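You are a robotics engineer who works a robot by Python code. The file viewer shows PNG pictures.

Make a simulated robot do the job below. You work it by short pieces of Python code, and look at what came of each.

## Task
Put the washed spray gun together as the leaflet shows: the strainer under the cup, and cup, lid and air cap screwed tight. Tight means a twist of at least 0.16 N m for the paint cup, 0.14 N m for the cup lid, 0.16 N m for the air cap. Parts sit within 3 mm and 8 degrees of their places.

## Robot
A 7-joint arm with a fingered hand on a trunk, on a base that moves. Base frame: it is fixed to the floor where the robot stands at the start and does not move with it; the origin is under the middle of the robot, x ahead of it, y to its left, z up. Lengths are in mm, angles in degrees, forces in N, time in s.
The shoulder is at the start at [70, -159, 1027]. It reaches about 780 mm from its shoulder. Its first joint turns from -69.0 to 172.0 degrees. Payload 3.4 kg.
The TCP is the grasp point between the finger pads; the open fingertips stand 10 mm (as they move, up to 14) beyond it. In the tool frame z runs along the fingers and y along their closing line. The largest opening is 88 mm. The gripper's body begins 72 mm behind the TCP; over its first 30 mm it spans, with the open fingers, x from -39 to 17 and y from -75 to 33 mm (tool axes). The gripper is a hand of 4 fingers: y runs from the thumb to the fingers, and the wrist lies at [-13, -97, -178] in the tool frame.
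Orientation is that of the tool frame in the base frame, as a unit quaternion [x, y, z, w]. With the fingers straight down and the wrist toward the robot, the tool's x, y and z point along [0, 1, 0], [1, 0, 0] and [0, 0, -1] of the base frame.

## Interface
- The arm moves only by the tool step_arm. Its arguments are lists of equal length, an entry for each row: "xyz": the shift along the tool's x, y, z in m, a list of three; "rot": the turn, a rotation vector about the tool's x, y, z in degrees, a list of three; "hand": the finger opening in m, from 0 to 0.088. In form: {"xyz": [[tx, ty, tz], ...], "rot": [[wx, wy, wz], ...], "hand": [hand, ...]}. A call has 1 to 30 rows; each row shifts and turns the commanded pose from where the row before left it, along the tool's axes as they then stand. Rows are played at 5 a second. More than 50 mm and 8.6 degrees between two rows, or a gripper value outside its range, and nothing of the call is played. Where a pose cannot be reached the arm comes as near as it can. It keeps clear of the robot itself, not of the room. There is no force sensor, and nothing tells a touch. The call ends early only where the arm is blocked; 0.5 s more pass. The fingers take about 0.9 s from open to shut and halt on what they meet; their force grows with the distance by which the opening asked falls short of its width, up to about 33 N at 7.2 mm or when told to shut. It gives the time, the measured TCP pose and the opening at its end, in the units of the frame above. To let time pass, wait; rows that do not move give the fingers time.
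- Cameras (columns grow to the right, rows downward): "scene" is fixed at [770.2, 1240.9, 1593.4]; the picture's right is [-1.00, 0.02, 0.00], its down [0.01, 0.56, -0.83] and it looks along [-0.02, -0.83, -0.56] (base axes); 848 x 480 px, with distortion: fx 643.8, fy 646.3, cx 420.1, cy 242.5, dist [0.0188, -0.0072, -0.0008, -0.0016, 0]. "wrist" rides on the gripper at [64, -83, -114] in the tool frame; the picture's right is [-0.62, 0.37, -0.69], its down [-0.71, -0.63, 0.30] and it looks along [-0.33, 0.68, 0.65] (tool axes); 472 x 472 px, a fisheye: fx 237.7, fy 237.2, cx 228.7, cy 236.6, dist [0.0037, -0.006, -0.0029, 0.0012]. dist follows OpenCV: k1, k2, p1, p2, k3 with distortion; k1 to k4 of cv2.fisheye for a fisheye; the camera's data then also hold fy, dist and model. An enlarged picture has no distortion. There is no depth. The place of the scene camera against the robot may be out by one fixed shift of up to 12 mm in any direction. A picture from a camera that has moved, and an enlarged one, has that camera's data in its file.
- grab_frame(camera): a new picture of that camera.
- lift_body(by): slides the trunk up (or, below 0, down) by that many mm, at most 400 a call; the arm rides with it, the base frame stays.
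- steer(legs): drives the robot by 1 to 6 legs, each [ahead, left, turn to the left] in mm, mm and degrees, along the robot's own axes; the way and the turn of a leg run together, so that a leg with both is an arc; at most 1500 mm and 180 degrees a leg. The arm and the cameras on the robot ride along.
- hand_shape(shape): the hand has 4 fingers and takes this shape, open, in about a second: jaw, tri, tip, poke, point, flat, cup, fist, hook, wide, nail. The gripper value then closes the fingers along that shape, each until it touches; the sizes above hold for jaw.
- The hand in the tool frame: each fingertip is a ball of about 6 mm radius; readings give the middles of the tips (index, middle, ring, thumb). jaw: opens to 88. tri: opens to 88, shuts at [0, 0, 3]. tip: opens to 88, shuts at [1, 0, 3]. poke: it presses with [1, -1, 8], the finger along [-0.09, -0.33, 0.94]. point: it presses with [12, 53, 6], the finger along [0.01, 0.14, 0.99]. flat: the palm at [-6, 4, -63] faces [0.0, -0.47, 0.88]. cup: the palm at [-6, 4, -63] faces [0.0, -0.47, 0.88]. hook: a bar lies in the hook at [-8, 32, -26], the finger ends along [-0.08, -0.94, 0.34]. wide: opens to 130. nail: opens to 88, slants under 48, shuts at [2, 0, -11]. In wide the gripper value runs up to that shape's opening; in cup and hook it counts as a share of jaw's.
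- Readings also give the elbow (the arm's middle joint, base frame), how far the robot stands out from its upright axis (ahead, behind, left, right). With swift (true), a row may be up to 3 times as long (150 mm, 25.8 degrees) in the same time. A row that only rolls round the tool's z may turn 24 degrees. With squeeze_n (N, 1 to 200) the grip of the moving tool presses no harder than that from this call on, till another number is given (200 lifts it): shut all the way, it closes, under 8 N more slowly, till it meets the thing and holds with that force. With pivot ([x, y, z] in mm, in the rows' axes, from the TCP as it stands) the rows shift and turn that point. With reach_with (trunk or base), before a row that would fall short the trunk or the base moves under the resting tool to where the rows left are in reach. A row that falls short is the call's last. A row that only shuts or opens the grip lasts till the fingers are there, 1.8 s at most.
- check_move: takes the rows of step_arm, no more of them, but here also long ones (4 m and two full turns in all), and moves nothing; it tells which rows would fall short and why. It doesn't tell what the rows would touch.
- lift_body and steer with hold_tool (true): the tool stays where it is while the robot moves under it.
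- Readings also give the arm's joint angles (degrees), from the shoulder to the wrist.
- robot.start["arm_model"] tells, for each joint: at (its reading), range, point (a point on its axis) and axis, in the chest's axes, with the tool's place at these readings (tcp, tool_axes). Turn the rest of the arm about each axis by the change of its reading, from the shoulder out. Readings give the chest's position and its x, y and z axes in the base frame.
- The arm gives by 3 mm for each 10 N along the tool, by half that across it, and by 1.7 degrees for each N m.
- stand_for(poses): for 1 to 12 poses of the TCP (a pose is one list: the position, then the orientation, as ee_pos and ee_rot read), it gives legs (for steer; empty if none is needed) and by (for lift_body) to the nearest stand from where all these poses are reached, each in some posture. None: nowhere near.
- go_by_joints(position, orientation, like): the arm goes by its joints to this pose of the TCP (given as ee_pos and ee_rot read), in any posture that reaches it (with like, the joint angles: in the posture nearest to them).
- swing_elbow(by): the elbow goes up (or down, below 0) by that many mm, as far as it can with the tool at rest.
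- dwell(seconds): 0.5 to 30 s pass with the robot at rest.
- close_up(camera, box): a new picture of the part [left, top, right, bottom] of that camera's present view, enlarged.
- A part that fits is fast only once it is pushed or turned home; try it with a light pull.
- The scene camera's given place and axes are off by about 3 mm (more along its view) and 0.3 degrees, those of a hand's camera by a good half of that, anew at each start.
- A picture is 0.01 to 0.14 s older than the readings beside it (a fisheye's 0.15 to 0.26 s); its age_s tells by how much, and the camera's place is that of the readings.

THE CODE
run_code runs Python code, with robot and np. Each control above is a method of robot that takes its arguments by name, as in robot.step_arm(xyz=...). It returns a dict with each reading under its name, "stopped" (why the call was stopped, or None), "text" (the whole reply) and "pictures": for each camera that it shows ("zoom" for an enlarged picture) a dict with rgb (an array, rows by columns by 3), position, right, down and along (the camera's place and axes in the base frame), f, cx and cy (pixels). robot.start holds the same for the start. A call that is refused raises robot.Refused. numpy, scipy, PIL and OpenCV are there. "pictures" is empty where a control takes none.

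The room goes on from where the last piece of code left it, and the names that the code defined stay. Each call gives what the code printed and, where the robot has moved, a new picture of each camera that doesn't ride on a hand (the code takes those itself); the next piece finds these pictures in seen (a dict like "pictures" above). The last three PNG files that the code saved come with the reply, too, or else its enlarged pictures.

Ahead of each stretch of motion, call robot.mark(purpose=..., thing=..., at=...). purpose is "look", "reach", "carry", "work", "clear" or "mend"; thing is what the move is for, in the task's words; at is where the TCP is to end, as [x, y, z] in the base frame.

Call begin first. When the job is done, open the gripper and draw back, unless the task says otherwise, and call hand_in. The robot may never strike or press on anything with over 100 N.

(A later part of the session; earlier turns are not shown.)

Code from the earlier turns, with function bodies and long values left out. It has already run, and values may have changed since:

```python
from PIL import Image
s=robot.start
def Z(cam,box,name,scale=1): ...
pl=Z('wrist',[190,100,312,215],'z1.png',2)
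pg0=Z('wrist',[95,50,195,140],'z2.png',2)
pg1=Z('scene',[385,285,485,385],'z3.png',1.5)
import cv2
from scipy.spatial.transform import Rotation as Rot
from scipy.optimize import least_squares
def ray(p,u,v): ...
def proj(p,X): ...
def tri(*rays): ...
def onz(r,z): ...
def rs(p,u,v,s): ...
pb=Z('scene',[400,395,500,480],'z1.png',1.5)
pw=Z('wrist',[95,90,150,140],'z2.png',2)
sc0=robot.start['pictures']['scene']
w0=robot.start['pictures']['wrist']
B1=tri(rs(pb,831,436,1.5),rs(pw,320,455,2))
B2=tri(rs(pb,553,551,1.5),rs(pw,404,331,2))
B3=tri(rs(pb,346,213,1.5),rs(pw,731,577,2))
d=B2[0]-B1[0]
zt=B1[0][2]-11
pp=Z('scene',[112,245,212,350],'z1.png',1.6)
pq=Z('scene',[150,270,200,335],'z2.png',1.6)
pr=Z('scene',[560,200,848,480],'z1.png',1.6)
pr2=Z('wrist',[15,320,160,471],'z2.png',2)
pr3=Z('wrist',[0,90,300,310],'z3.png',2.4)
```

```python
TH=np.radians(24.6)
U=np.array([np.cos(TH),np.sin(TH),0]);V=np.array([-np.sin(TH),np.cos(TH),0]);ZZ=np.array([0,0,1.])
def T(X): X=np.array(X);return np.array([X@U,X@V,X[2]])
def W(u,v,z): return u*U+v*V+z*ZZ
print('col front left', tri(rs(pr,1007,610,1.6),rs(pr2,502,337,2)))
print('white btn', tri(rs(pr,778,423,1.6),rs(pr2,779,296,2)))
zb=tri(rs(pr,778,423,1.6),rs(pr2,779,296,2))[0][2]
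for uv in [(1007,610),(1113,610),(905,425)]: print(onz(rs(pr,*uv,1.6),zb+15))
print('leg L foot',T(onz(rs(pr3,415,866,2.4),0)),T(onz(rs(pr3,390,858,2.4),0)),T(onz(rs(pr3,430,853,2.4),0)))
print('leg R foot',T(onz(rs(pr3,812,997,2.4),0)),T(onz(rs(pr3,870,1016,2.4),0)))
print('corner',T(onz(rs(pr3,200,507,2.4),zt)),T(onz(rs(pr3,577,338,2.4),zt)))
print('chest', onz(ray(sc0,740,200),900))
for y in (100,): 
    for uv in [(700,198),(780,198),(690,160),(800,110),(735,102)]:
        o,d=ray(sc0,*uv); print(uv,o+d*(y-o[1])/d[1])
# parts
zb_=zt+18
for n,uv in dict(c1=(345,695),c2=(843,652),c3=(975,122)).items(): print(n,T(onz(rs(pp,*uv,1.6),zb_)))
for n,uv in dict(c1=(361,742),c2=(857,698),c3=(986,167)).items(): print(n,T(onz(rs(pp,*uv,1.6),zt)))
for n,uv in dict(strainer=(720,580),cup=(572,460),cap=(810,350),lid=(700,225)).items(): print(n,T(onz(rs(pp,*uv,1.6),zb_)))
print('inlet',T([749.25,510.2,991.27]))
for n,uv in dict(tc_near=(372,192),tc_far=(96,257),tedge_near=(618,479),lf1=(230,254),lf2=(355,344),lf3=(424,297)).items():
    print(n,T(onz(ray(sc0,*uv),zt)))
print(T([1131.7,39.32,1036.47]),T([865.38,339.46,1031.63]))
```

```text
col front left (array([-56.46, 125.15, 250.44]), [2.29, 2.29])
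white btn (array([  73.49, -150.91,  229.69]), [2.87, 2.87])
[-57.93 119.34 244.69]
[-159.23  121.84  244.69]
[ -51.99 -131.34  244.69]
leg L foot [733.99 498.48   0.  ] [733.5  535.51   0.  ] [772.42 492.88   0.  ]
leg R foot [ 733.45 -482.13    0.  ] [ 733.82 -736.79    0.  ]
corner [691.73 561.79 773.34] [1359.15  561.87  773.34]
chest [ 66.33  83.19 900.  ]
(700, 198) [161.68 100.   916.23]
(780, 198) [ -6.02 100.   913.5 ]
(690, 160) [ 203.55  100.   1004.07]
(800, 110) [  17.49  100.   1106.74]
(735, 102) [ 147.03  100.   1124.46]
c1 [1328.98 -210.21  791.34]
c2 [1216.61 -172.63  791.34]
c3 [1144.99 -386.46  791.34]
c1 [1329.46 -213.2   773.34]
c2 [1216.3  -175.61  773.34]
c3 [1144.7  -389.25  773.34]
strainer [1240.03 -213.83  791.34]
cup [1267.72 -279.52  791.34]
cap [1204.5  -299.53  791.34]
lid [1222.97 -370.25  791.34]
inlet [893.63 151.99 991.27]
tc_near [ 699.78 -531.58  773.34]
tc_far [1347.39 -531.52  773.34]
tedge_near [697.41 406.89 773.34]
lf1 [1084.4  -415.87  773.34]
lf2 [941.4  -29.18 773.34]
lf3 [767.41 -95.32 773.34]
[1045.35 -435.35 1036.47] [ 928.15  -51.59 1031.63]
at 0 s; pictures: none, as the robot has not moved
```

```python
def szs(p,s,a,b,X):
    o,d1=rs(p,*a,s);o,d2=rs(p,*b,s);return np.linalg.norm(d1-d2)*np.linalg.norm(X-o)
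Xi=np.array([749.25,510.2,991.27])
print('inlet od,id',szs(pg1,1.5,(504,115),(579,115),Xi),szs(pg1,1.5,(516,115),(567,115),Xi))
Xs=W(1240,-214,800)
print('mesh',szs(pq,1.6,(560,655),(627,641),Xs),'collar',szs(pq,1.6,(535,612),(631,596),Xs))
def atxy(r,X):
    o,d=r;t=((X[:2]-o[:2])@d[:2])/(d[:2]@d[:2]);return o+t*d
print('hole',T(onz(rs(pq,596,646,1.6),zb_)))
Xs=onz(rs(pq,596,646,1.6),zb_)
print('collar',T(atxy(rs(pq,583,600,1.6),Xs)),'tab top',T(atxy(rs(pq,561,529,1.6),Xs)))
zz=atxy(rs(pq,561,529,1.6),Xs)[2]
a=onz(rs(pq,555,546,1.6),zz);b=onz(rs(pq,567,512,1.6),zz);print(T(a),T(b),np.degrees(np.arctan2(*(b-a)[[1,0]])))
Xc=W(1268,-279.5,800)
print('cup top',T(atxy(rs(pp,470,117,1.6),Xc)),szs(pp,1.6,(359,140),(580,95),Xc+[0,0,100]),'neck',szs(pp,1.6,(522,468),(625,450),Xc))
print('cap',szs(pq,1.6,(612,215),(828,180),W(1204,-300,810)),T(atxy(rs(pq,722,192,1.6),W(1204.5,-299.5,810))))
print('lid',T(atxy(rs(pp,691,193,1.6),W(1223,-370,810))),2*szs(pp,1.6,(691,193),(806,175),W(1223,-370,810)))
AM=robot.start['arm_model']
Q0=np.array(AM['at']);PT=np.array(AM['point']);AX=np.array(AM['axis']);AX/=np.linalg.norm(AX,axis=1)[:,None];RG=np.array(AM['range'])
R0=np.array(AM['tool_axes']).T;P0=np.array(AM['tcp'])
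def rodr(a,t):
    K=np.array([[0,-a[2],a[1]],[a[2],0,-a[0]],[-a[1],a[0],0]]);return np.eye(3)+np.sin(t)*K+(1-np.cos(t))*K@K
def fk(q):
    R=np.eye(3);t=np.zeros(3);ps=[];ax=[]
    for i in range(7):
        ps.append(R@PT[i]+t);ax.append(R@AX[i])
        Ri=rodr(AX[i],np.radians(q[i]-Q0[i]));ti=PT[i]-Ri@PT[i]
        t=R@ti+t;R=R@Ri
    return R@P0+t,R@R0,np.array(ps),np.array(ax)
print(fk(np.zeros(7)))
```

```text
inlet od,id 15.141299774900126 10.296260701784917
mesh 9.861158338415049 collar 14.033073754866606
hole [1239.81 -212.33  791.34]
collar [1239.76 -212.33  800.79] tab top [1239.94 -212.33  815.31]
[1241.35 -208.57  815.31] [1238.52 -216.1   815.31] -86.01955263173632
cup top [1266.9  -279.55  901.45] 51.19397409662795 neck 24.937580796562802
cap 33.71870717832986 [1203.93 -299.49  807.34]
lid [1222.99 -370.    802.63] 60.21662770567408
(array([  40.58, -145.99, -772.04]), array([[ 0. ,  0.8, -0.6],
       [ 1. ,  0. ,  0. ],
       [ 0. , -0.6, -0.8]]), array([[  70.1 ,  -92.2 ,    0.3 ],
       [  70.1 , -158.8 ,    0.29],
       [  70.16, -158.78,  -83.56],
       [  41.68, -158.8 , -279.32],
       [  70.24, -158.76, -372.9 ],
       [  70.23, -158.68, -571.72],
       [  70.26, -158.66, -626.7 ]]), array([[ 0., -1., -0.],
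       [-1., -0.,  0.],
       [-0.,  0., -1.],
       [-0.,  1.,  0.],
       [-0.,  0., -1.],
       [ 0., -1., -0.],
       [-0.,  0., -1.]]))
at 0 s; pictures: none, as the robot has not moved
```

```python
Pz,Rt0,psz,_=fk(np.zeros(7))
S0=psz[1].copy();Ez=psz[3]-S0;Wz=psz[5]-S0;Ez[1]=0;Wz[:2]=0
WT=Rt0.T@(psz[5]-Pz)
q4s=np.linspace(0,170,1701)
def wv(q4): return Ez+rodr(np.array([0,1.,0]),np.radians(q4))@(Wz-Ez)
dd=np.array([np.linalg.norm(wv(a)) for a in q4s]);i0=dd.argmax();print(q4s[i0],dd.max(),dd[1440],WT)
SW=np.radians(np.arange(-180,180,5.))
def ikall(P,R):
    # chest frame; returns q (n,7), elbow (n,3), ok
    Wp=P+R@WT-S0;d=np.linalg.norm(Wp)
    if d>dd.max()-3 or d<dd[1420]: return None
    q4=np.interp(-d,-dd[i0:],q4s[i0:]);w=wv(q4);w/=np.linalg.norm(w)
    e=Ez-(Ez@w)*w;e/=np.linalg.norm(e);A=np.stack([w,e,np.cross(w,e)],1)
    n=Wp/d;up=ZZ-n[2]*n;up/=np.linalg.norm(up);rt=np.cross(n,up)
    E=np.cos(SW)[:,None]*up+np.sin(SW)[:,None]*rt
    B=np.stack([np.tile(n,(len(SW),1)),E,np.cross(n,E)],2)
    Ru=B@A.T
    a=Rot.from_matrix(Ru).as_euler('YXZ',degrees=True)
    Rw=(Ru@rodr(np.array([0,1.,0]),np.radians(q4))).transpose(0,2,1)@R@Rt0.T
    b=Rot.from_matrix(Rw).as_euler('ZYZ',degrees=True)
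    wr=lambda x:(x+180)%360-180
    out=[]
    for s1 in (0,1):
        aa=a if s1==0 else np.stack([wr(a[:,0]+180),wr(180-a[:,1]),wr(a[:,2]+180)],1)
        for s2 in (0,1):
            bb=b if s2==0 else np.stack([wr(b[:,0]+180),-b[:,1],wr(b[:,2]+180)],1)
            out.append(np.concatenate([-aa,np.full((len(SW),1),q4),-bb],1))
    q=np.array(out);mg=np.minimum(q-RG[:,0],RG[:,1]-q).min(2)
    return q,Ru@Ez+S0,mg,Wp+S0
r=ikall(P0,R0);q,E,mg,_=r
k=np.unravel_index(np.abs(q-Q0).sum(2).argmin(),mg.shape);print(k,q[k],E[k[1]],np.degrees(SW[k[1]]))
r=robot.check_move(xyz=[[0,0.1,0],[0,0,0]],rot=[[0,0,0],[0,0,90]],hand=[0.088,0.088]);print(r)
```

```text
11.4 574.8287500059448 231.1477955688017 [ -12.63  -96.9  -177.81]
(np.int64(1), np.int64(45)) [152.76 -18.11 110.38  61.35 107.01 111.2  -92.82] [179.15 -46.57 233.75] 45.0
{'stopped': None, 'text': "would fall short: row 1, 2 (row 1: the arm would meet the robot's body; short by 38.0 mm and 0.0 degrees; no clear posture reaches the last pose from here; it does with the base 141.0 mm ahead and 141.0 to the left and the trunk moved by 150.0; with reach_with the robot looks for a place from which the rows are in reach)\nfingertips at the last pose, as now bent (base frame): [[345.0, 185.0, 1196.0], [331.0, 184.0, 1195.0], [317.0, 184.0, 1198.0], [340.0, 284.0, 1197.0]]", 'would fall short': "row 1, 2 (row 1: the arm would meet the robot's body; short by 38.0 mm and 0.0 degrees; no clear posture reaches the last pose from here; it does with the base 141.0 mm ahead and 141.0 to the left and the trunk moved by 150.0; with reach_with the robot looks for a place from which the rows are in reach)", 'fingertips at the last pose, as now bent (base frame)': [[345.0, 185.0, 1196.0], [331.0, 184.0, 1195.0], [317.0, 184.0, 1198.0], [340.0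, 284.0, 1197.0]], 'pictures': {}}
at 0 s; pictures: scene
```

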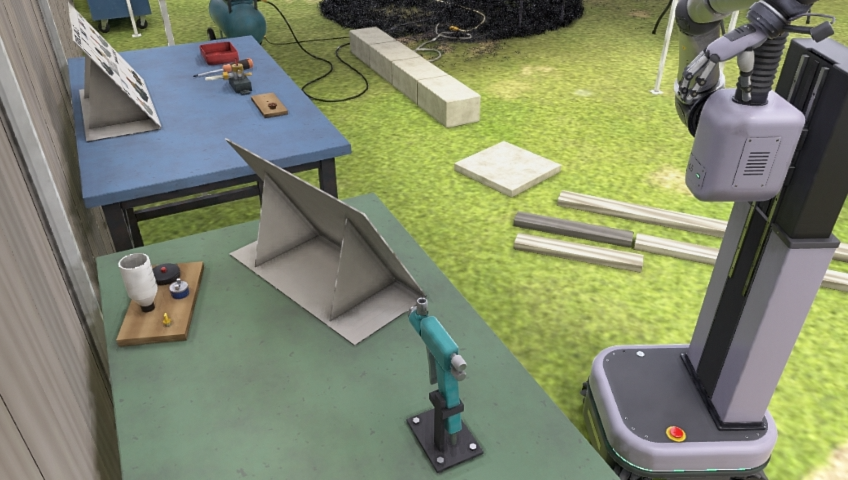

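```python
pr4=Z('scene',[640,0,848,210],'z1.png',1.7)
pr5=Z('wrist',[100,330,300,471],'z2.png',2)
for uv in [(737,100),(765,100),(745,60),(775,60)]:
    o,d=ray(sc0,*uv); print(uv,o+d*(0-o[1])/d[1])
```

```text
(737, 100) [  89.48    0.   1087.61]
(765, 100) [  31.49    0.   1086.84]
(745, 60) [  96.97    0.   1170.3 ]
(775, 60) [  37.06    0.   1169.57]
at 0 s; pictures: z1.png, z2.png
```

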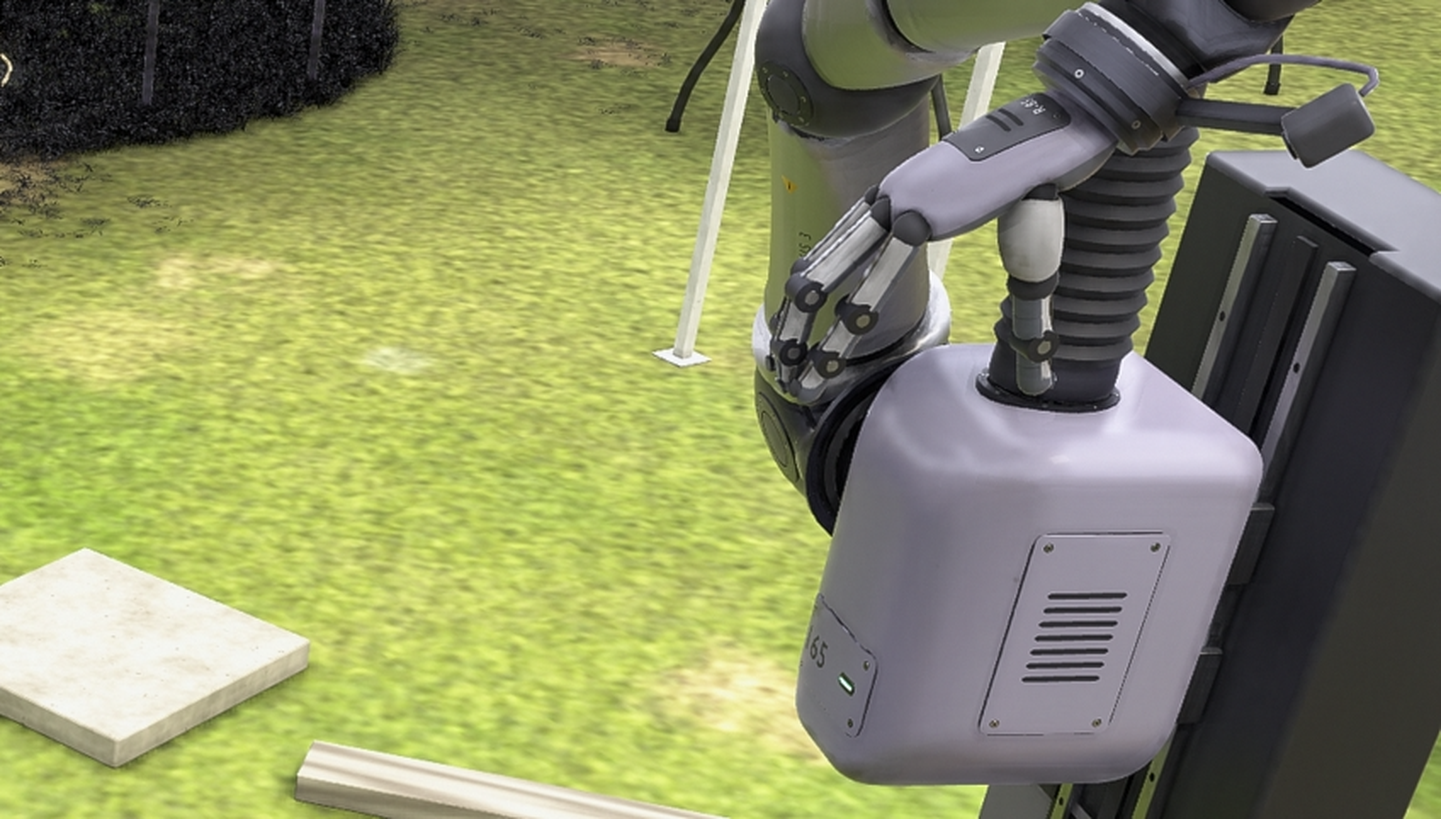

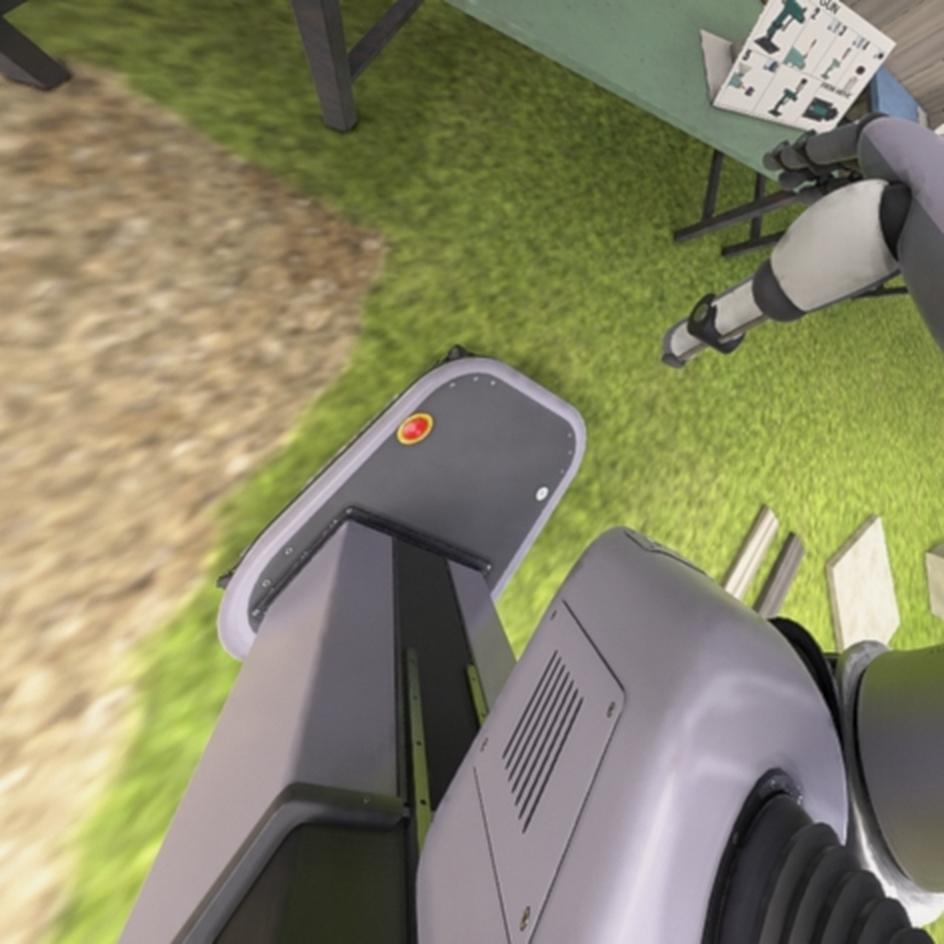

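```python
def Rz(a): return rodr(ZZ,np.radians(a))
def Rdown(psi,tx=0,ty=0):
    # tool y at base heading psi, z down; then tilts about tool x / y
    y=np.array([np.cos(np.radians(psi)),np.sin(np.radians(psi)),0]);z=-ZZ;x=np.cross(y,z)
    return np.stack([x,y,z],1)@Rot.from_euler('YX',[ty,tx],degrees=True).as_matrix()
LF=[np.array([737.,232,775]),np.array([865.4,339.5,1033]),np.array([1131.7,39.3,1036])]
def dleaf(X):
    a=LF[0]-LF[1];b=LF[2]-LF[1];d=X-LF[1]
    s=np.clip(d@a/(a@a),0,1);t=np.clip(d@b/(b@b),0,1)
    return np.linalg.norm(d-s[...,None]*a-t[...,None]*b,axis=-1)
def dbox(X,lo,hi): return np.linalg.norm(np.maximum(np.maximum(np.array(lo)-X,X-np.array(hi)),0),axis=-1)
def dseg(X,a,b):
    a=np.array(a,float);b=np.array(b,float);t=np.clip((X-a)@(b-a)/((b-a)@(b-a)),0,1);return np.linalg.norm(X-a-t[...,None]*(b-a),axis=-1)
def dworld(X,cup=False):
    Xt=np.stack([X@U,X@V,X[...,2]],-1)
    d=np.minimum(dleaf(X),1350-Xt[...,0])
    d=np.minimum(d,dbox(Xt,[697,-532,740],[1350,562,773]))
    d=np.minimum(d,dbox(Xt,[878,125,773],[910,310,995]))
    if cup: d=np.minimum(d,dseg(Xt,[894,152,1000],[894,152,1095])-30)
    return d
def dself(X):
    d=dbox(X,[-20,-95,-115],[175,95,70])
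    d=np.minimum(d,dseg(X,[60,0,60],[60,0,300])-40)
    d=np.minimum(d,np.linalg.norm(X-[50,0,330],axis=-1)-70)
    return np.minimum(d,dbox(X,[-165,-125,-900],[-45,125,160]))
def evalp(st,P,R,cup=False):
    # st: x,y,heading(base),chest z
    Rb=Rz(st[2]);o=np.array([st[0],st[1],st[3]])
    r=ikall(Rb.T@(P-o),Rb.T@R)
    if r is None: return None
    q,E,mg,Wp=r
    ts=np.array([.6,.8,1.]);tf=np.array([.2,.4,.6,.8,1.])
    pts=np.concatenate([S0+ts[None,:,None]*(E-S0)[:,None],E[:,None]+tf[None,:,None]*(Wp-E)[:,None]],1)
    cs=dself(pts).min(1)-48;cw=dworld(pts@Rb.T+o,cup).min(1)-48
    return q,E@Rb.T+o,mg,cs,cw
def stand(u,v,h,z): X=W(u,v,0);return (X[0],X[1],24.6+h,z)
def umax(h):
    return 697-45-max((Rz(h)@[x,y,0])[0] for x in(-52,-165) for y in(-135,135))
def best(st,P,R,cup=False):
    r=evalp(st,P,R,cup)
    if r is None: return -99,None
    q,E,mg,cs,cw=r;sc=np.minimum(np.minimum(mg*3,cs*1.5),cw);k=np.unravel_index(sc.argmax(),sc.shape)
    return sc[k],q[k]
PK=dict(s=(W(1240,-212,810),Rdown(5,0,-20)),c=(W(1267,-279.5,885),Rdown(10)),l=(W(1223,-370,800),Rdown(10)),a=(W(1204,-299.5,802),Rdown(10)))
print(PK['s'][1])
for h in (0,20,35,50,65,80):
  for v in (-250,-180,-110,-40):
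    st=stand(umax(h),v,h,1210)
    pk=[int(best(st,*PK[k])[0]) for k in PK]
    rl=''.join('#' if (s:=best(st,W(894,152,1080),Rdown(ps))[0])>25 else '+' if s>5 else '.' for ps in range(-90,270,10))
    print(h,int(umax(h)),v,pk,rl)
```

```text
[[-0.08  1.    0.03]
 [ 0.94  0.09 -0.34]
 [-0.34  0.   -0.94]]
0 704 -250 [20, 94, 35, 38] ....................................
0 704 -180 [58, 102, 39, 41] ....................................
0 704 -110 [82, 107, 44, 45] ....................++#+++++........
0 704 -40 [99, 110, 48, 49] ......................+######+++....
20 654 -250 [78, 109, 39, 40] .................+++++++++..........
20 654 -180 [97, 112, 44, 45] ..............++############+++.....
20 654 -110 [110, 116, 48, 50] ..........++++#++################++.
20 654 -40 [118, 118, 50, 54] #++++++++++.......++++##############
35 617 -250 [90, 111, 40, 41] ...........++#################+.....
35 617 -180 [106, 114, 44, 45] ........+++#######################++
35 617 -110 [114, 117, 47, 50] ##++++++############################
35 617 -40 [121, 119, 46, 54] ############++.......++#############
50 582 -250 [90, 110, 38, 40] .....++++########################+..
50 582 -180 [104, 113, 40, 45] ####################################
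50 582 -110 [111, 115, 39, 49] ###############++++++###############
50 582 -40 [118, 116, 35, 50] ##########++..........++############
65 551 -250 [84, 107, 30, 38] +++#################################
65 551 -180 [95, 110, 29, 41] ####################################
65 551 -110 [102, 111, 26, 41] ############++......++##############
65 551 -40 [105, 108, 8, 38] ########++.............+############
80 528 -250 [71, 100, 16, 28] ####################################
80 528 -180 [80, 100, 13, 29] ##############+++++#################
80 528 -110 [83, 95, -7, 26] ########+++.........++##############
80 528 -40 [81, 76, -99, 15] #####+++..............++############
at 0 s; pictures: none, as the robot has not moved
```

```python
st=stand(585,-165,45,1210);print(st)
def show(st,P,R,cup=False,thr=10):
    r=evalp(st,P,R,cup)
    if r is None: print('  none');return
    q,E,mg,cs,cw=r;sc=np.minimum(np.minimum(mg*3,cs*1.5),cw)
    for b in range(4):
        ok=np.where(sc[b]>thr)[0]
        if len(ok):
            k=sc[b].argmax();print('  br',b,'sw',np.degrees(SW[ok[[0,-1]]]).round(),'best',round(np.degrees(SW[k])),int(sc[b,k]),q[b,k].round())
for k in PK: print(k);show(st,*PK[k])
for ps in range(-120,240,30): print(ps);show(st,W(894,152,1080),Rdown(ps))
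```

```text
(np.float64(600.5894545155013), np.float64(93.5003054795684), 69.6, 1210)
s
  br 0 sw [-85.  80.] best -5 103 [102.  29. -10.  76. -87. -31. 109.]
  br 1 sw [-65.  80.] best -5 103 [102.  29. -10.  76.  93.  31. -71.]
c
  br 0 sw [-105.   55.] best -40 112 [108.  21. -46.  88. 125. -20. -86.]
  br 1 sw [-105.   55.] best -25 113 [116.  29. -39.  88. -43.  13.  70.]
  br 2 sw [65. 95.] best 70 58 [  91.   92.   62.   88. -131.  -48.   80.]
  br 3 sw [65. 95.] best 70 58 [  91.   92.   62.   88.   49.   48. -100.]
l
  br 0 sw [-90.  25.] best -35 39 [  99.   40.  -36.   84.  146.  -27. -119.]
  br 1 sw [-90.  25.] best -35 39 [ 99.  40. -36.  84. -34.  27.  61.]
a
  br 0 sw [-85.  35.] best -60 37 [ 88.  14. -47.  94. 151. -36. -94.]
  br 1 sw [-85.  35.] best -40 45 [ 98.  25. -37.  94. -22.  29.  62.]
-120
  br 0 sw [15. 90.] best 45 60 [ 120.    9.   49.   71.  -19.  -95. -130.]
  br 1 sw [50. 90.] best 65 45 [110.  15.  67.  71. 146. 100.  60.]
-90
  br 0 sw [25. 60.] best 40 32 [ 121.    0.   48.   68.  -27. -104. -155.]
  br 1 sw [30. 60.] best 40 32 [121.   0.  48.  68. 153. 104.  25.]
-60
  br 1 sw [35. 50.] best 45 22 [120.  -0.  55.  73. 135. 107.   6.]
-30
  br 0 sw [30. 50.] best 40 22 [ 127.   -1.   54.   85.  -56. -100.  164.]
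  br 1 sw [30. 55.] best 45 28 [124.   1.  57.  85. 121. 103. -14.]
0
  br 0 sw [ 0. 65.] best 50 50 [125.   7.  63.  99. -76. -98. 148.]
  br 1 sw [ 0. 65.] best 50 50 [125.   7.  63.  99. 104.  98. -32.]
30
  br 0 sw [-5. 80.] best 50 77 [129.  14.  62. 113. -89. -85. 129.]
  br 1 sw [-5. 80.] best 50 77 [129.  14.  62. 113.  91.  85. -51.]
60
  br 0 sw [ -5. 105.] best 30 64 [148.  12.  44. 122. -91. -50. 109.]
  br 1 sw [ -5. 105.] best 30 64 [148.  12.  44. 122.  89.  50. -71.]
90
  br 0 sw [ -5. 125.] best 35 56 [149.  21.  39. 125. -97. -32.  81.]
  br 1 sw [ -5. 125.] best 35 56 [149.  21.  39. 125.  83.  32. -99.]
  br 2 sw [65. 70.] best 65 15 [ -56.  142. -115.  125. -107.  -57.   74.]
  br 3 sw [65. 70.] best 65 15 [ -56.  142. -115.  125.   73.   57. -106.]
120
  br 0 sw [-15. 125.] best 40 71 [146.  27.  36. 120. -61. -19.  15.]
  br 1 sw [-15. 125.] best 75 57 [ 115.   46.   72.  120.   89.   48. -153.]
  br 2 sw [55. 70.] best 65 28 [ -54.  138. -121.  120.  -86.  -39.   27.]
  br 3 sw [55. 70.] best 65 28 [ -54.  138. -121.  120.   94.   39. -153.]
150
  br 0 sw [-15. 130.] best 55 104 [132.  36.  48. 109. -36. -36. -42.]
  br 1 sw [-15. 130.] best 60 80 [128.  38.  53. 109. 137.  39. 143.]
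  br 2 sw [60. 70.] best 65 22 [ -57.  139. -121.  109.  -49.  -42.  -32.]
  br 3 sw [60. 70.] best 65 22 [ -57.  139. -121.  109.  131.   42.  148.]
180
  br 0 sw [-15. 135.] best 65 146 [118.  34.  61.  95. -32. -60. -71.]
  br 1 sw [-15. 135.] best 95 117 [ 91.  38.  98.  95. 121.  76. 125.]
210
  br 0 sw [  0. 125.] best 55 105 [ 119.   21.   55.   81.  -21.  -79. -103.]
  br 1 sw [  0. 125.] best 85 77 [ 99.  28.  86.  81. 134.  89.  93.]
at 0 s; pictures: none, as the robot has not moved
```

```python
robot.mark(purpose='reach',thing='strainer',at=[float(x) for x in W(1240,-212,810)])
r=robot.lift_body(by=180);print(r['text'])
def leg_to(r,x,y,h):
    x0,y0,h0=r['robot x, y, heading'];th=h-h0
    d=Rz(-h0-th/2)@[x-x0,y-y0,0]/np.sinc(th/360)
    return [float(d[0]),float(d[1]),float(th)]
X=W(400,-165,0);lg=leg_to(r,X[0],X[1],69.6);print(lg,X)
r=robot.steer(legs=[lg]);print(r['text'])
rw=robot.grab_frame(camera='wrist');w1=rw['pictures']['wrist'];Image.fromarray(w1['rgb']).resize((944,944),Image.LANCZOS).save('w.png')
```

```text
t: 2.6
ee_pos: [241.3, 233.8, 1376.5]
ee_rot: [0.708, 0.706, 0.001, -0.001]
gripper_width: 87.9
shape: jaw
fingertips: [[4.8, 49.3, 2.6], [-8.9, 50.5, 3.4], [-23.0, 50.6, -0.4], [0.0, -49.9, 1.2]]
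joint angles: [154.2, -17.8, 108.6, 60.8, 109.1, 110.1, -93.6]
elbow: [177.4, -46.9, 1439.4]
trunk travel left (down, up): [-829.0, 11.0]
robot x, y, heading: [-1.7, -1.3, -0.1]
stands out: [304.0, 250.0, 319.0, 251.0]
chest position: [-1.0, -0.5, 1203.8]
chest axes: [[1.0, 0.0, 0.0001], [0.0, 1.0, 0.0], [-0.0001, 0.0, 1.0]]
[390.4334470944071, -247.80879259934312, 69.69999999999999] [432.38  16.49   0.  ]
t: 6.4
ee_pos: [301.3, 325.6, 1377.1]
ee_rot: [0.182, 0.983, 0.0, -0.002]
gripper_width: 87.9
shape: jaw
fingertips: [[4.8, 49.3, 2.6], [-8.9, 50.5, 3.4], [-23.0, 50.6, -0.4], [0.0, -49.9, 1.2]]
joint angles: [154.3, -17.9, 108.7, 60.5, 109.0, 110.2, -93.8]
elbow: [541.9, 163.8, 1437.6]
trunk travel left (down, up): [-826.0, 14.0]
robot x, y, heading: [432.9, 18.6, 69.1]
stands out: [305.0, 231.0, 319.0, 259.0]
chest position: [433.8, 17.6, 1203.2]
chest axes: [[0.3571, 0.934, -0.0003], [-0.934, 0.3571, 0.0], [0.0001, 0.0003, 1.0]]
cut short: leg 1
at 6 s; pictures: scene, w.png
```

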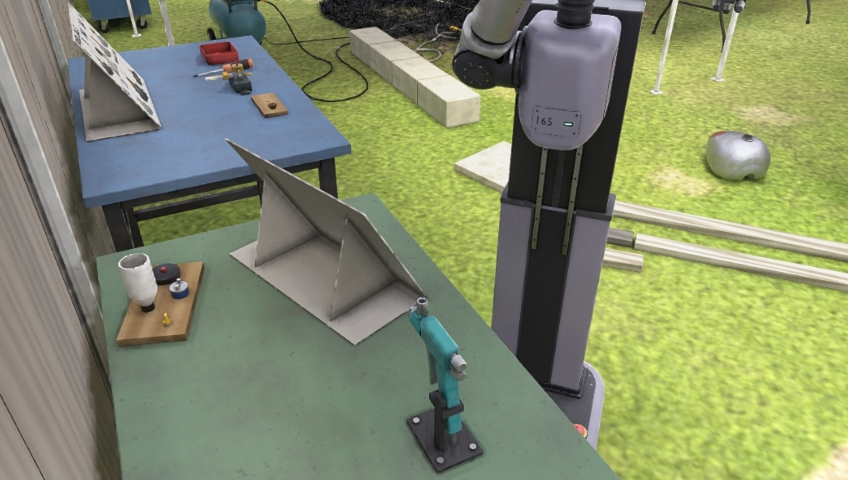

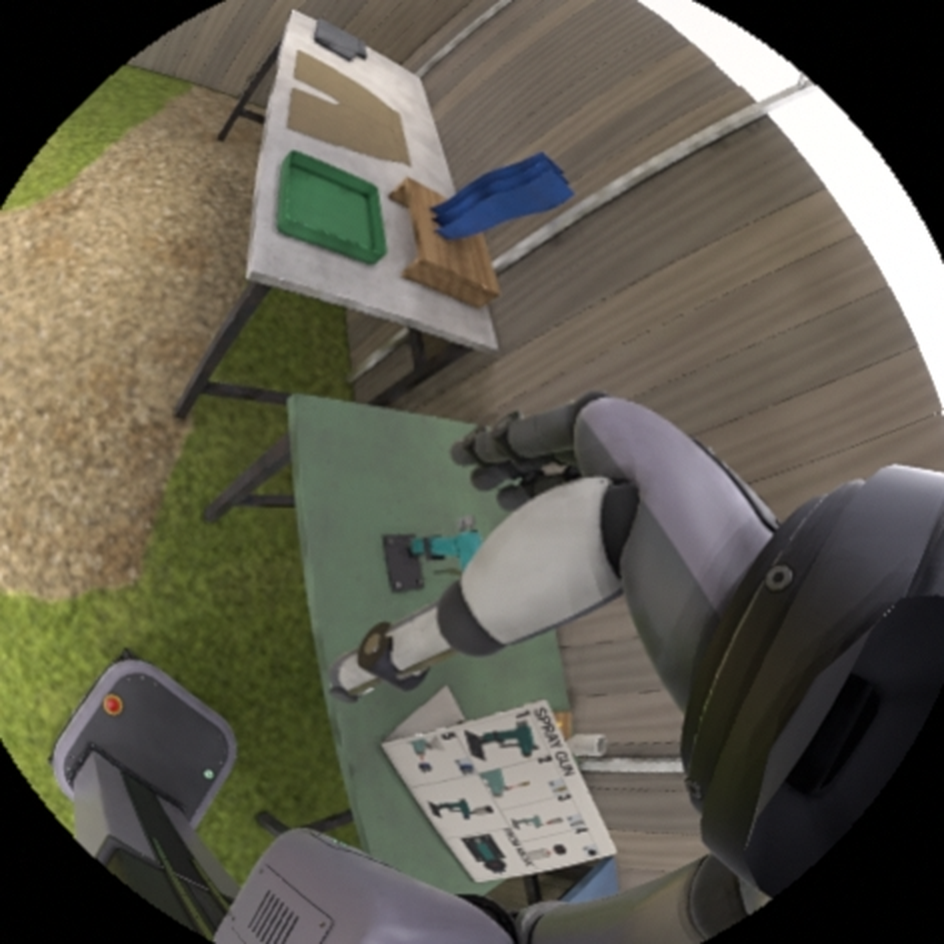

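```python
print(r['stopped'],{k:v for k,v in r.items() if k not in('text','pictures')}.get('cut short'))
pz=Z('wrist',[60,340,220,450],'z1.png',2)
print(T(onz(rs(w1,262,820,2),0)),T(onz(rs(w1,208,516,2),0)))
print('table edge',[T(onz(rs(w1,*uv,2),zt)) for uv in [(294,397),(312,600),(362,850)]])
```

```text
None leg 1
[ 731.96 -484.51    0.  ] [735.25 517.85   0.  ]
table edge [array([687.26, 559.61, 773.34]), array([679.11, 187.97, 773.34]), array([ 668.03, -271.15,  773.34])]
at 6 s; pictures: z1.png
```

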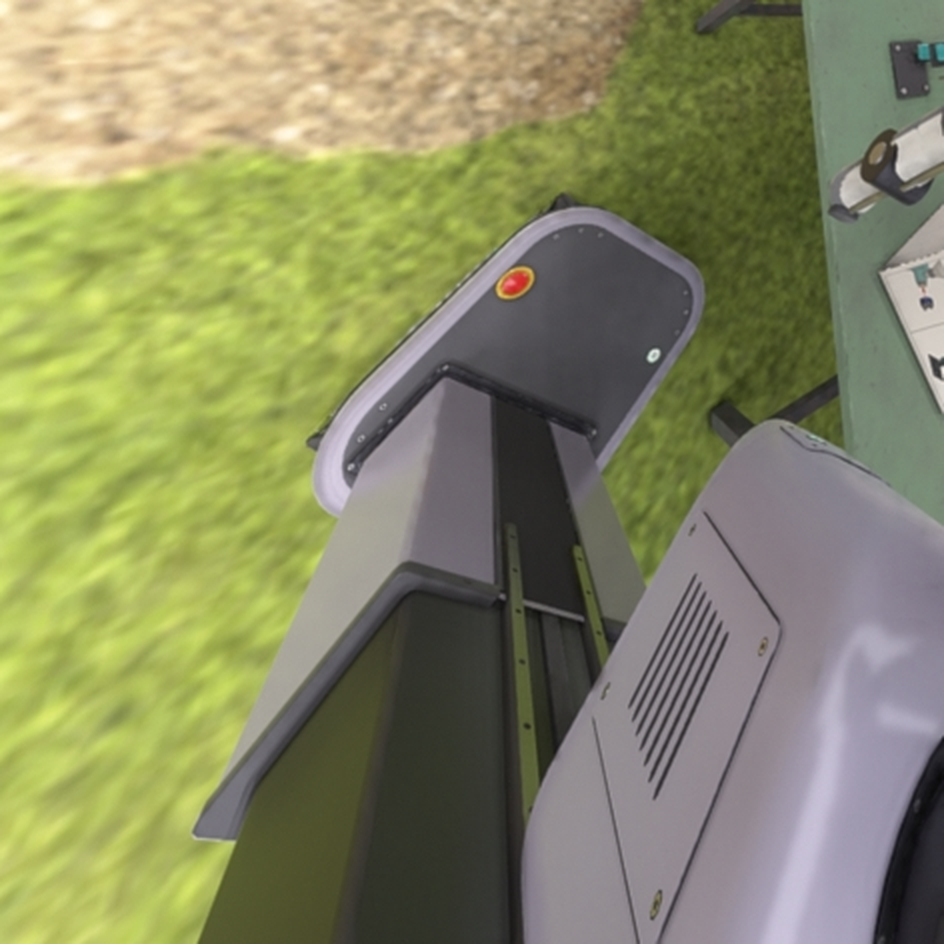

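```python
X=W(582,-165,0);lg=leg_to(r,X[0],X[1],69.1);lg[2]=0.;print(lg,X)
r=robot.steer(legs=[lg]);print(r['text'])
rw=robot.grab_frame(camera='wrist');w2=rw['pictures']['wrist'];Image.fromarray(w2['rgb']).resize((944,944),Image.LANCZOS).save('w.png')
```

```text
[127.65364967042144, -127.83372578672457, 0.0] [597.86  92.25   0.  ]
t: 8.6
ee_pos: [466.4, 397.6, 1376.2]
ee_rot: [0.183, 0.983, 0.0, -0.002]
gripper_width: 87.9
shape: jaw
fingertips: [[4.8, 49.3, 2.6], [-8.9, 50.5, 3.4], [-23.0, 50.6, -0.4], [0.0, -49.9, 1.2]]
joint angles: [154.3, -17.9, 108.7, 60.5, 109.0, 110.2, -93.8]
elbow: [704.3, 233.5, 1441.8]
trunk travel left (down, up): [-826.0, 14.0]
robot x, y, heading: [595.0, 90.3, 69.1]
stands out: [304.0, 239.0, 319.0, 262.0]
chest position: [596.8, 89.0, 1203.5]
chest axes: [[0.3596, 0.9331, 0.0004], [-0.9331, 0.3596, -0.0004], [-0.0005, -0.0002, 1.0]]
at 9 s; pictures: scene, w.png
```

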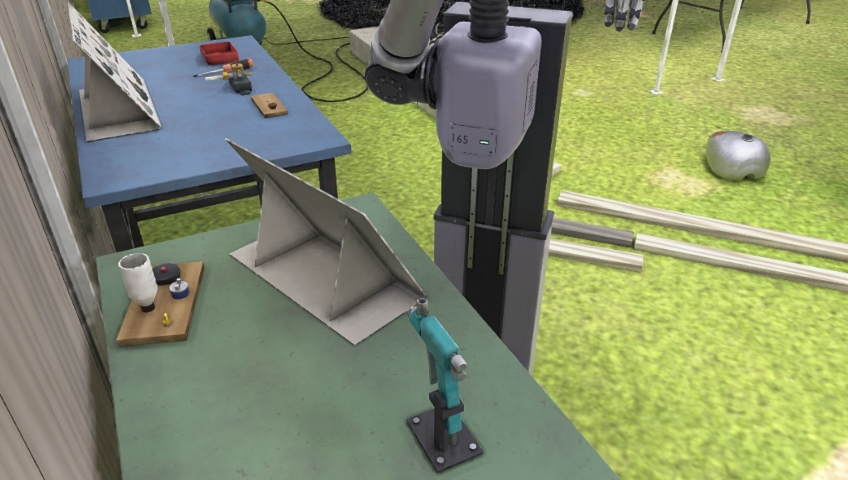

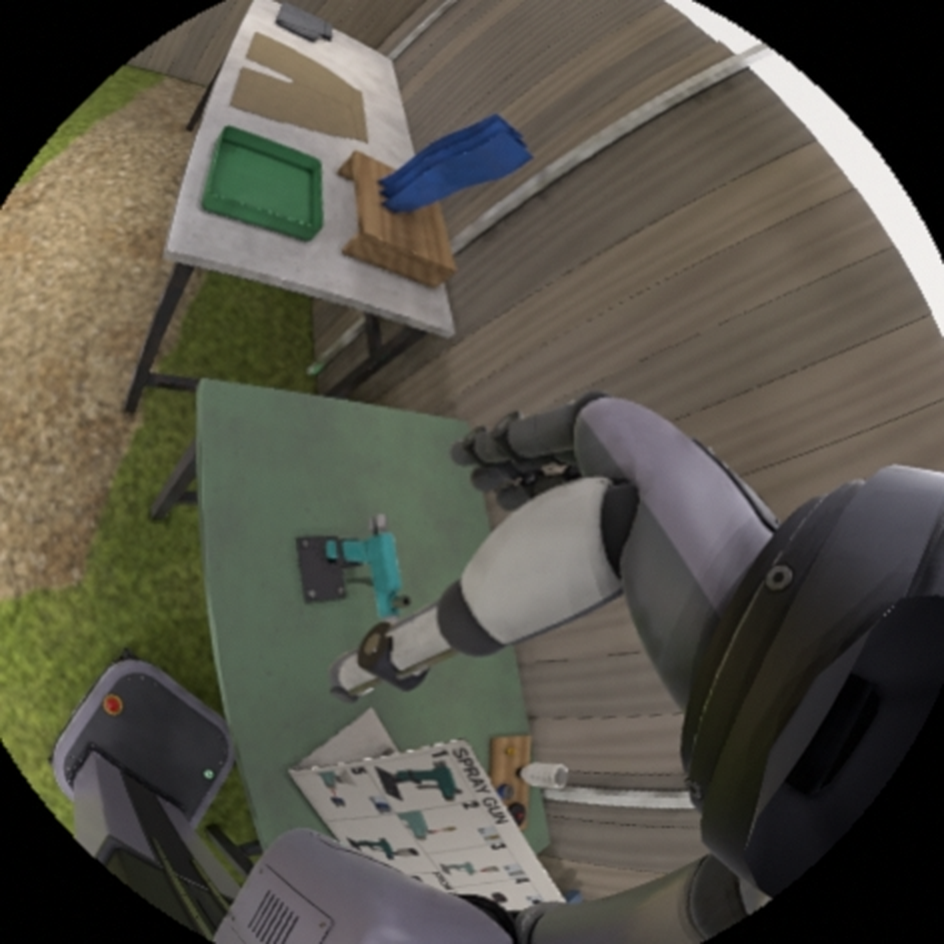

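```python
pa=Z('wrist',[235,360,295,420],'z1.png',2)
pg2=Z('wrist',[160,250,230,320],'z2.png',2)
```

```text
at 9 s; pictures: z1.png, z2.png
```

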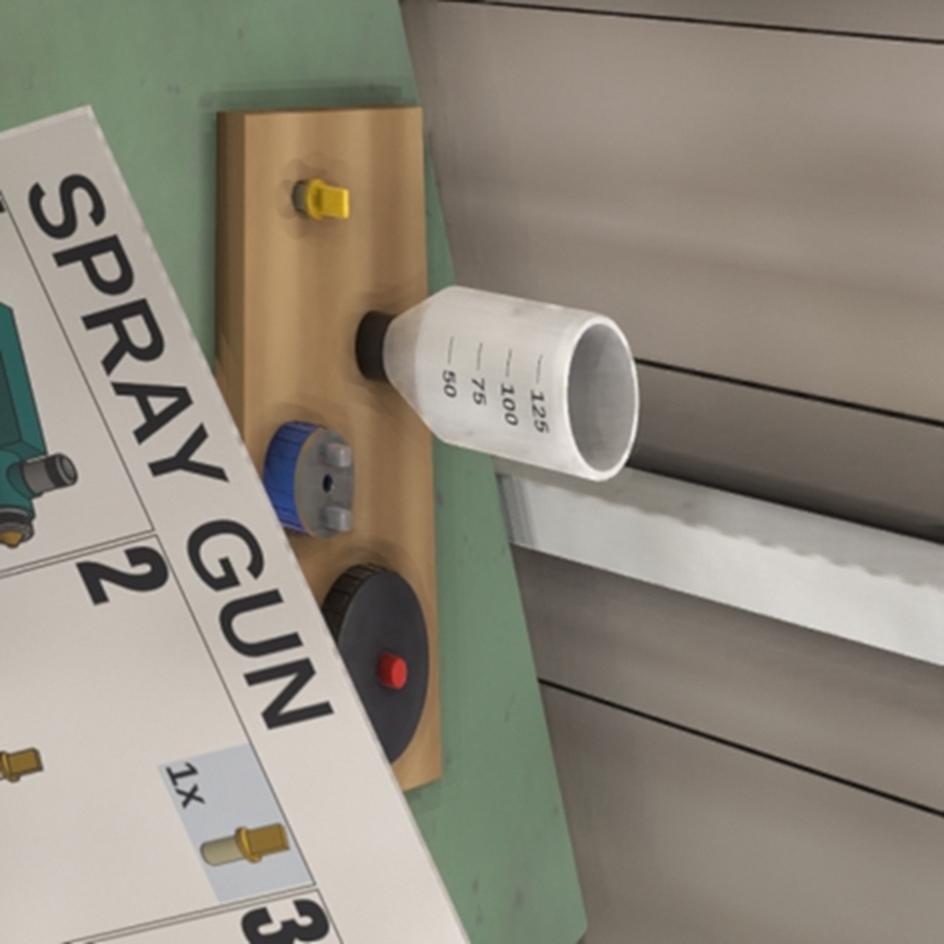

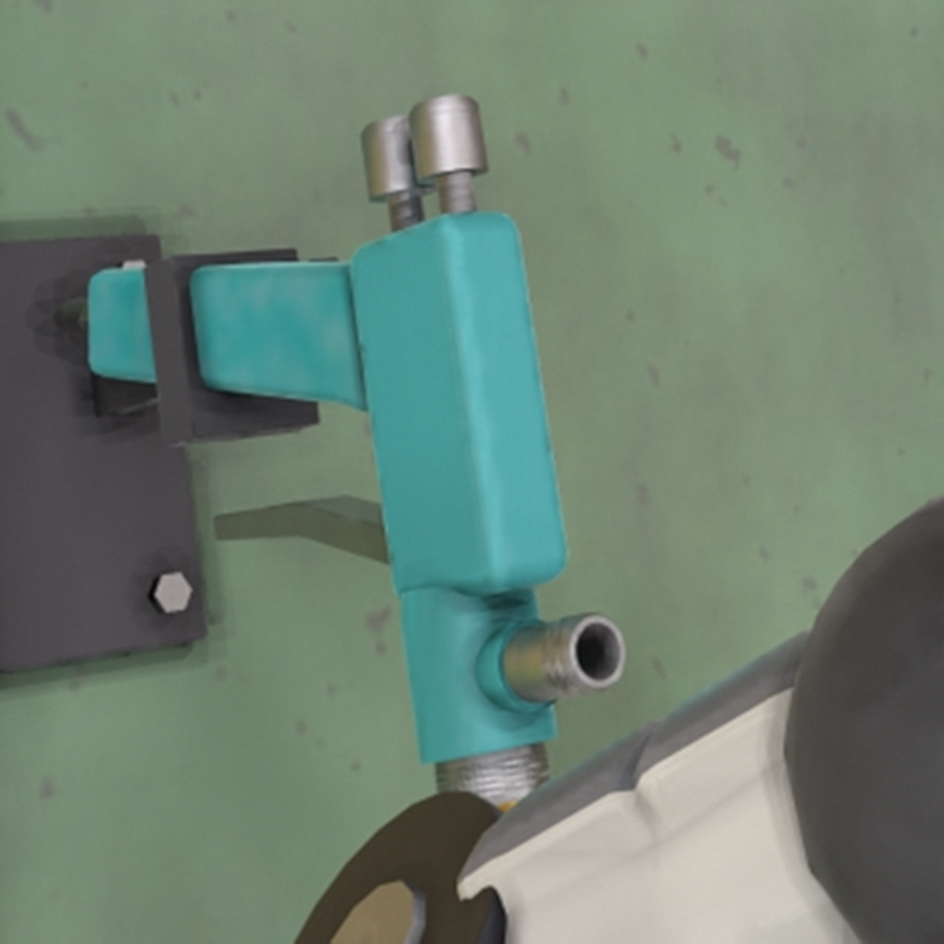

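```python
OBS=[]
def ob(name,cam,p,u,v,s): OBS.append((name,cam,{k:v_ for k,v_ in p.items() if k!='rgb'},(u+.5)/s-.5,(v+.5)/s-.5))
ob('inlet','w',pg0,788,514,2);ob('inlet','s',pg1,541,115,1.5);ob('inlet','w',pg2,600,652,2)
ob('B1','s',pb,831,436,1.5);ob('B1','w',pw,320,455,2);ob('B2','s',pb,553,551,1.5);ob('B2','w',pw,404,331,2)
ob('B3','s',pb,346,213,1.5);ob('B3','w',pw,731,577,2);ob('B3','w',pg2,173,591,2)
ob('tab','s',pq,561,529,1.6);ob('tab','w',pa,347,203,2)
ob('cup','s',pp,470,117,1.6);ob('cup','w',pa,601,396,2)
ob('cap','s',pq,722,192,1.6);ob('cap','w',pa,328,483,2)
ob('plug','s',pp,687,173,1.6);ob('plug','w',pa,399,672,2)
ob('c1','s',pp,345,695,1.6);ob('c1','w',pa,421,107,2);ob('c2','s',pp,843,652,1.6);ob('c2','w',pa,245,112,2)
def ba(verbose=True):
    names=sorted({o[0] for o in OBS});names=[n for n in names if sum(o[0]==n for o in OBS)>1]
    obs=[o for o in OBS if o[0] in names]
    X0=np.array([tri(*[ray(o[2],o[3],o[4]) for o in obs if o[0]==n])[0] for n in names])
    keys=sorted({tuple(np.round(o[2]['position'],1)) for o in obs if o[1]=='w'})
    rays=[ray(o[2],o[3],o[4]) for o in obs]
    def res(x):
        cs,cw=x[:6],x[6:12];pe=x[12:12+6*len(keys)].reshape(-1,6);X=x[12+6*len(keys):].reshape(-1,3);out=[]
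        for o,(oo,d) in zip(obs,rays):
            p=o[2];C=np.stack([p['right'],p['down'],p['along']],1);c=cs if o[1]=='s' else cw
            o2=oo+C@c[:3];rv=C@np.radians(c[3:])
            if o[1]=='w':
                e=pe[keys.index(tuple(np.round(p['position'],1)))];o2=o2+e[:3];rv=rv+np.radians(e[3:])
            d2=d+np.cross(rv,d);v=X[names.index(o[0])]-o2;L=np.linalg.norm(v)
            out.append(np.cross(v,d2)/np.hypot(0.15,L*1.2/p['f']/1.5))
        return np.concatenate(out+[cs[:3]/7,cs[3:]/.3,cw[:3]/1.8,cw[3:]/.2,(pe[:,:3]/.5).ravel(),(pe[:,3:]/.07).ravel()])
    s=least_squares(res,np.concatenate([np.zeros(12+6*len(keys)),X0.ravel()]))
    global CS,CW,PTS
    CS,CW=s.x[:6],s.x[6:12];PTS=dict(zip(names,s.x[12+6*len(keys):].reshape(-1,3)))
    if verbose:
        print('cost',s.cost,'CS',CS,'CW',CW);print('pe',s.x[12:12+6*len(keys)].reshape(-1,6))
        for n in names: print(n,PTS[n],T(PTS[n]),[round(float(np.linalg.norm(s.fun[3*i:3*i+3])),1) for i,o in enumerate(obs) if o[0]==n])
def cor(p,cam):
    c=CS if cam=='s' else CW;C=np.stack([p['right'],p['down'],p['along']],1);Rr=Rot.from_rotvec(C@np.radians(c[3:])).as_matrix()
    q=dict(p);q['position']=p['position']+C@c[:3]
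    for k in('right','down','along'): q[k]=Rr@p[k]
    return q
ba()
```

```text
cost 4.145710626002263 CS [11.44 -1.11 -3.5   0.26  0.15  0.08] CW [-0.43  1.85 -1.03 -0.07 -0.08 -0.04]
pe [[-0.08  0.12  0.02  0.01  0.01  0.03]
 [ 0.14 -0.14 -0.03 -0.01 -0.01 -0.03]]
B1 [660.47 604.36 789.62] [852.1  274.56 789.62] [0.3, 0.5]
B2 [711.27 627.36 789.41] [907.87 274.33 789.41] [0.0, 0.1]
B3 [745.66 551.23 789.18] [907.45 190.8  789.18] [0.3, 0.3, 0.4]
c1 [1284.24  354.92  793.93] [1315.42 -211.9   793.93] [0.1, 0.2]
c2 [1165.42  343.36  794.69] [1202.57 -172.95  794.69] [0.2, 0.4]
cap [1205.6   224.43  813.15] [1189.6  -297.81  813.15] [0.2, 0.5]
cup [1255.95  266.88  905.52] [1253.05 -280.17  905.52] [0.1, 0.3]
inlet [735.64 506.82 995.4 ] [879.85 154.59 995.4 ] [0.4, 0.1, 0.2]
plug [1252.67  166.08  814.15] [1208.11 -370.46  814.15] [0.1, 0.2]
tab [1203.29  316.89  818.99] [1225.99 -212.77  818.99] [0.1, 0.4]
at 9 s; pictures: none, as the robot has not moved
```

```python
from scipy.interpolate import CubicSpline
from scipy.spatial.transform import RotationSpline
LF=[x+[-13,-3,4] for x in LF]
def dworld(X,cup=False):
    Xt=np.stack([X@U,X@V,X[...,2]],-1)
    d=np.minimum(dleaf(X),1335-Xt[...,0])
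    d=np.minimum(d,dbox(Xt,[683,-532,745],[1335,562,778]))
    d=np.minimum(d,dbox(Xt,[864,125,773],[896,312,998]))
    if cup: d=np.minimum(d,dseg(Xt,[880,154.6,1000],[880,154.6,1100])-30)
    return d
r=robot.hand_shape(shape='tip');print(r['text'])
LAST=r
def meas(r=None):
    r=r or LAST;return np.array(r['ee_pos']),Rot.from_quat(r['ee_rot']).as_matrix()
CP,CR=meas();HAND=0.088
def rows_from(poses,P=None,R=None):
    P=CP if P is None else P;R=CR if R is None else R;xyz=[];rot=[]
    for p,q in poses:
        xyz.append([float(a) for a in R.T@(p-P)/1000]);rot.append([float(a) for a in Rot.from_matrix(R.T@q).as_rotvec(degrees=True)]);P,R=p,q
    return xyz,rot
def path(wps,step=42,astep=7.5,ease=True,n=None):
    ps=[CP]+[np.array(w[0],float) for w in wps];Rs=Rot.from_matrix([CR]+[w[1] for w in wps])
    L=[max(np.linalg.norm(ps[i+1]-ps[i])/step,np.degrees((Rs[i].inv()*Rs[i+1]).magnitude())/astep,1e-3) for i in range(len(wps))]
    t=np.r_[0,np.cumsum(L)];cs=CubicSpline(t,ps,bc_type='natural');rsx=RotationSpline(t,Rs)
    tt=np.linspace(0,t[-1],600);pp_=cs(tt);rr=rsx(tt)
    ds=np.maximum(np.linalg.norm(np.diff(pp_,axis=0),axis=1)/step,np.degrees((rr[:-1].inv()*rr[1:]).magnitude())/astep)+1e-9
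    s=np.r_[0,np.cumsum(ds)]
    if n is None: n=max(1,int(np.ceil(s[-1]+(1.3 if ease and s[-1]>2 else 0)-1e-3)))
    w=np.ones(n)
    if ease and n>=4: w[0]=.55;w[-1]=.35;w[-2]=.8
    ti=np.interp(np.cumsum(w)/w.sum()*s[-1],s,tt)
    return [(cs(a),rsx(a).as_matrix()) for a in ti]
def hands(poses,hand):
    n=len(poses)
    if hand is None: return [HAND]*n
    if np.isscalar(hand): return [float(hand)]*n
    return [float(h) for h in hand]
def chk(poses,hand=None):
    xyz,rot=rows_from(poses);r=robot.check_move(xyz=xyz,rot=rot,hand=hands(poses,hand));print(len(poses),r['text'][:500]);return r
def run(poses,hand=None,quiet=False,**kw):
    global CP,CR,HAND,LAST
    hs=hands(poses,hand)
    for i in range(0,len(poses),30):
        ps=poses[i:i+30];xyz,rot=rows_from(ps)
        r=robot.step_arm(xyz=xyz,rot=rot,hand=hs[i:i+30],**kw);LAST=r;CP,CR=ps[-1];HAND=hs[i:i+30][-1]
        P,R=meas();e=np.degrees(Rot.from_matrix(R@CR.T).as_rotvec())
        extra={k:v for k,v in r.items() if k not in BASEKEYS}
        if not quiet or r['stopped'] or extra: print('t',r['t'],'pos',P,'err',P-CP,'rot err',e,'w',r['gripper_width'],'q',r['joint angles'],'elbow',r['elbow'],'chest z',r['chest position'][2],r['stopped'] or '',extra or '')
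        if r['stopped'] or np.linalg.norm(P-CP)>15: print('!!! halted');return False
    return True
BASEKEYS=set(LAST.keys())
def wpic(name='w.png'):
    p=robot.grab_frame(camera='wrist')['pictures']['wrist'];Image.fromarray(p['rgb']).resize((944,944),Image.LANCZOS).save(name);return p
def ZX(cam,X,half,name,scale=2,mark=None):
    p=robot.grab_frame(camera=cam)['pictures'][cam];c=proj(cor(p,cam[0]),X)[0];hx=half*(848/482 if cam=='scene' else 1)
    return Z(cam,[float(c[0]-hx),float(c[1]-half),float(c[0]+hx),float(c[1]+half)],name,scale)
def curst(r=None):
    r=r or LAST;c=r['chest position'];a=r['chest axes'][0];return (c[0],c[1],np.degrees(np.arctan2(a[1],a[0])),c[2])
wpic()
```

```text
t: 9.5
ee_pos: [465.3, 396.4, 1376.2]
ee_rot: [0.183, 0.983, 0.0, -0.002]
gripper_width: 86.2
shape: tip
fingertips: [[-0.3, 48.2, 2.1], [-7.3, -2.7, -35.9], [-21.0, -4.9, -42.8], [0.0, -49.9, 1.2]]
joint angles: [154.4, -17.9, 108.7, 60.5, 109.0, 110.2, -93.8]
elbow: [704.3, 233.5, 1441.8]
trunk travel left (down, up): [-826.0, 14.0]
robot x, y, heading: [595.1, 90.4, 69.1]
stands out: [296.0, 239.0, 319.0, 262.0]
chest position: [597.9, 88.4, 1203.6]
chest axes: [[0.3596, 0.9331, 0.0001], [-0.9331, 0.3596, -0.0001], [-0.0001, 0.0, 1.0]]
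at 10 s; pictures: scene, w.png
```

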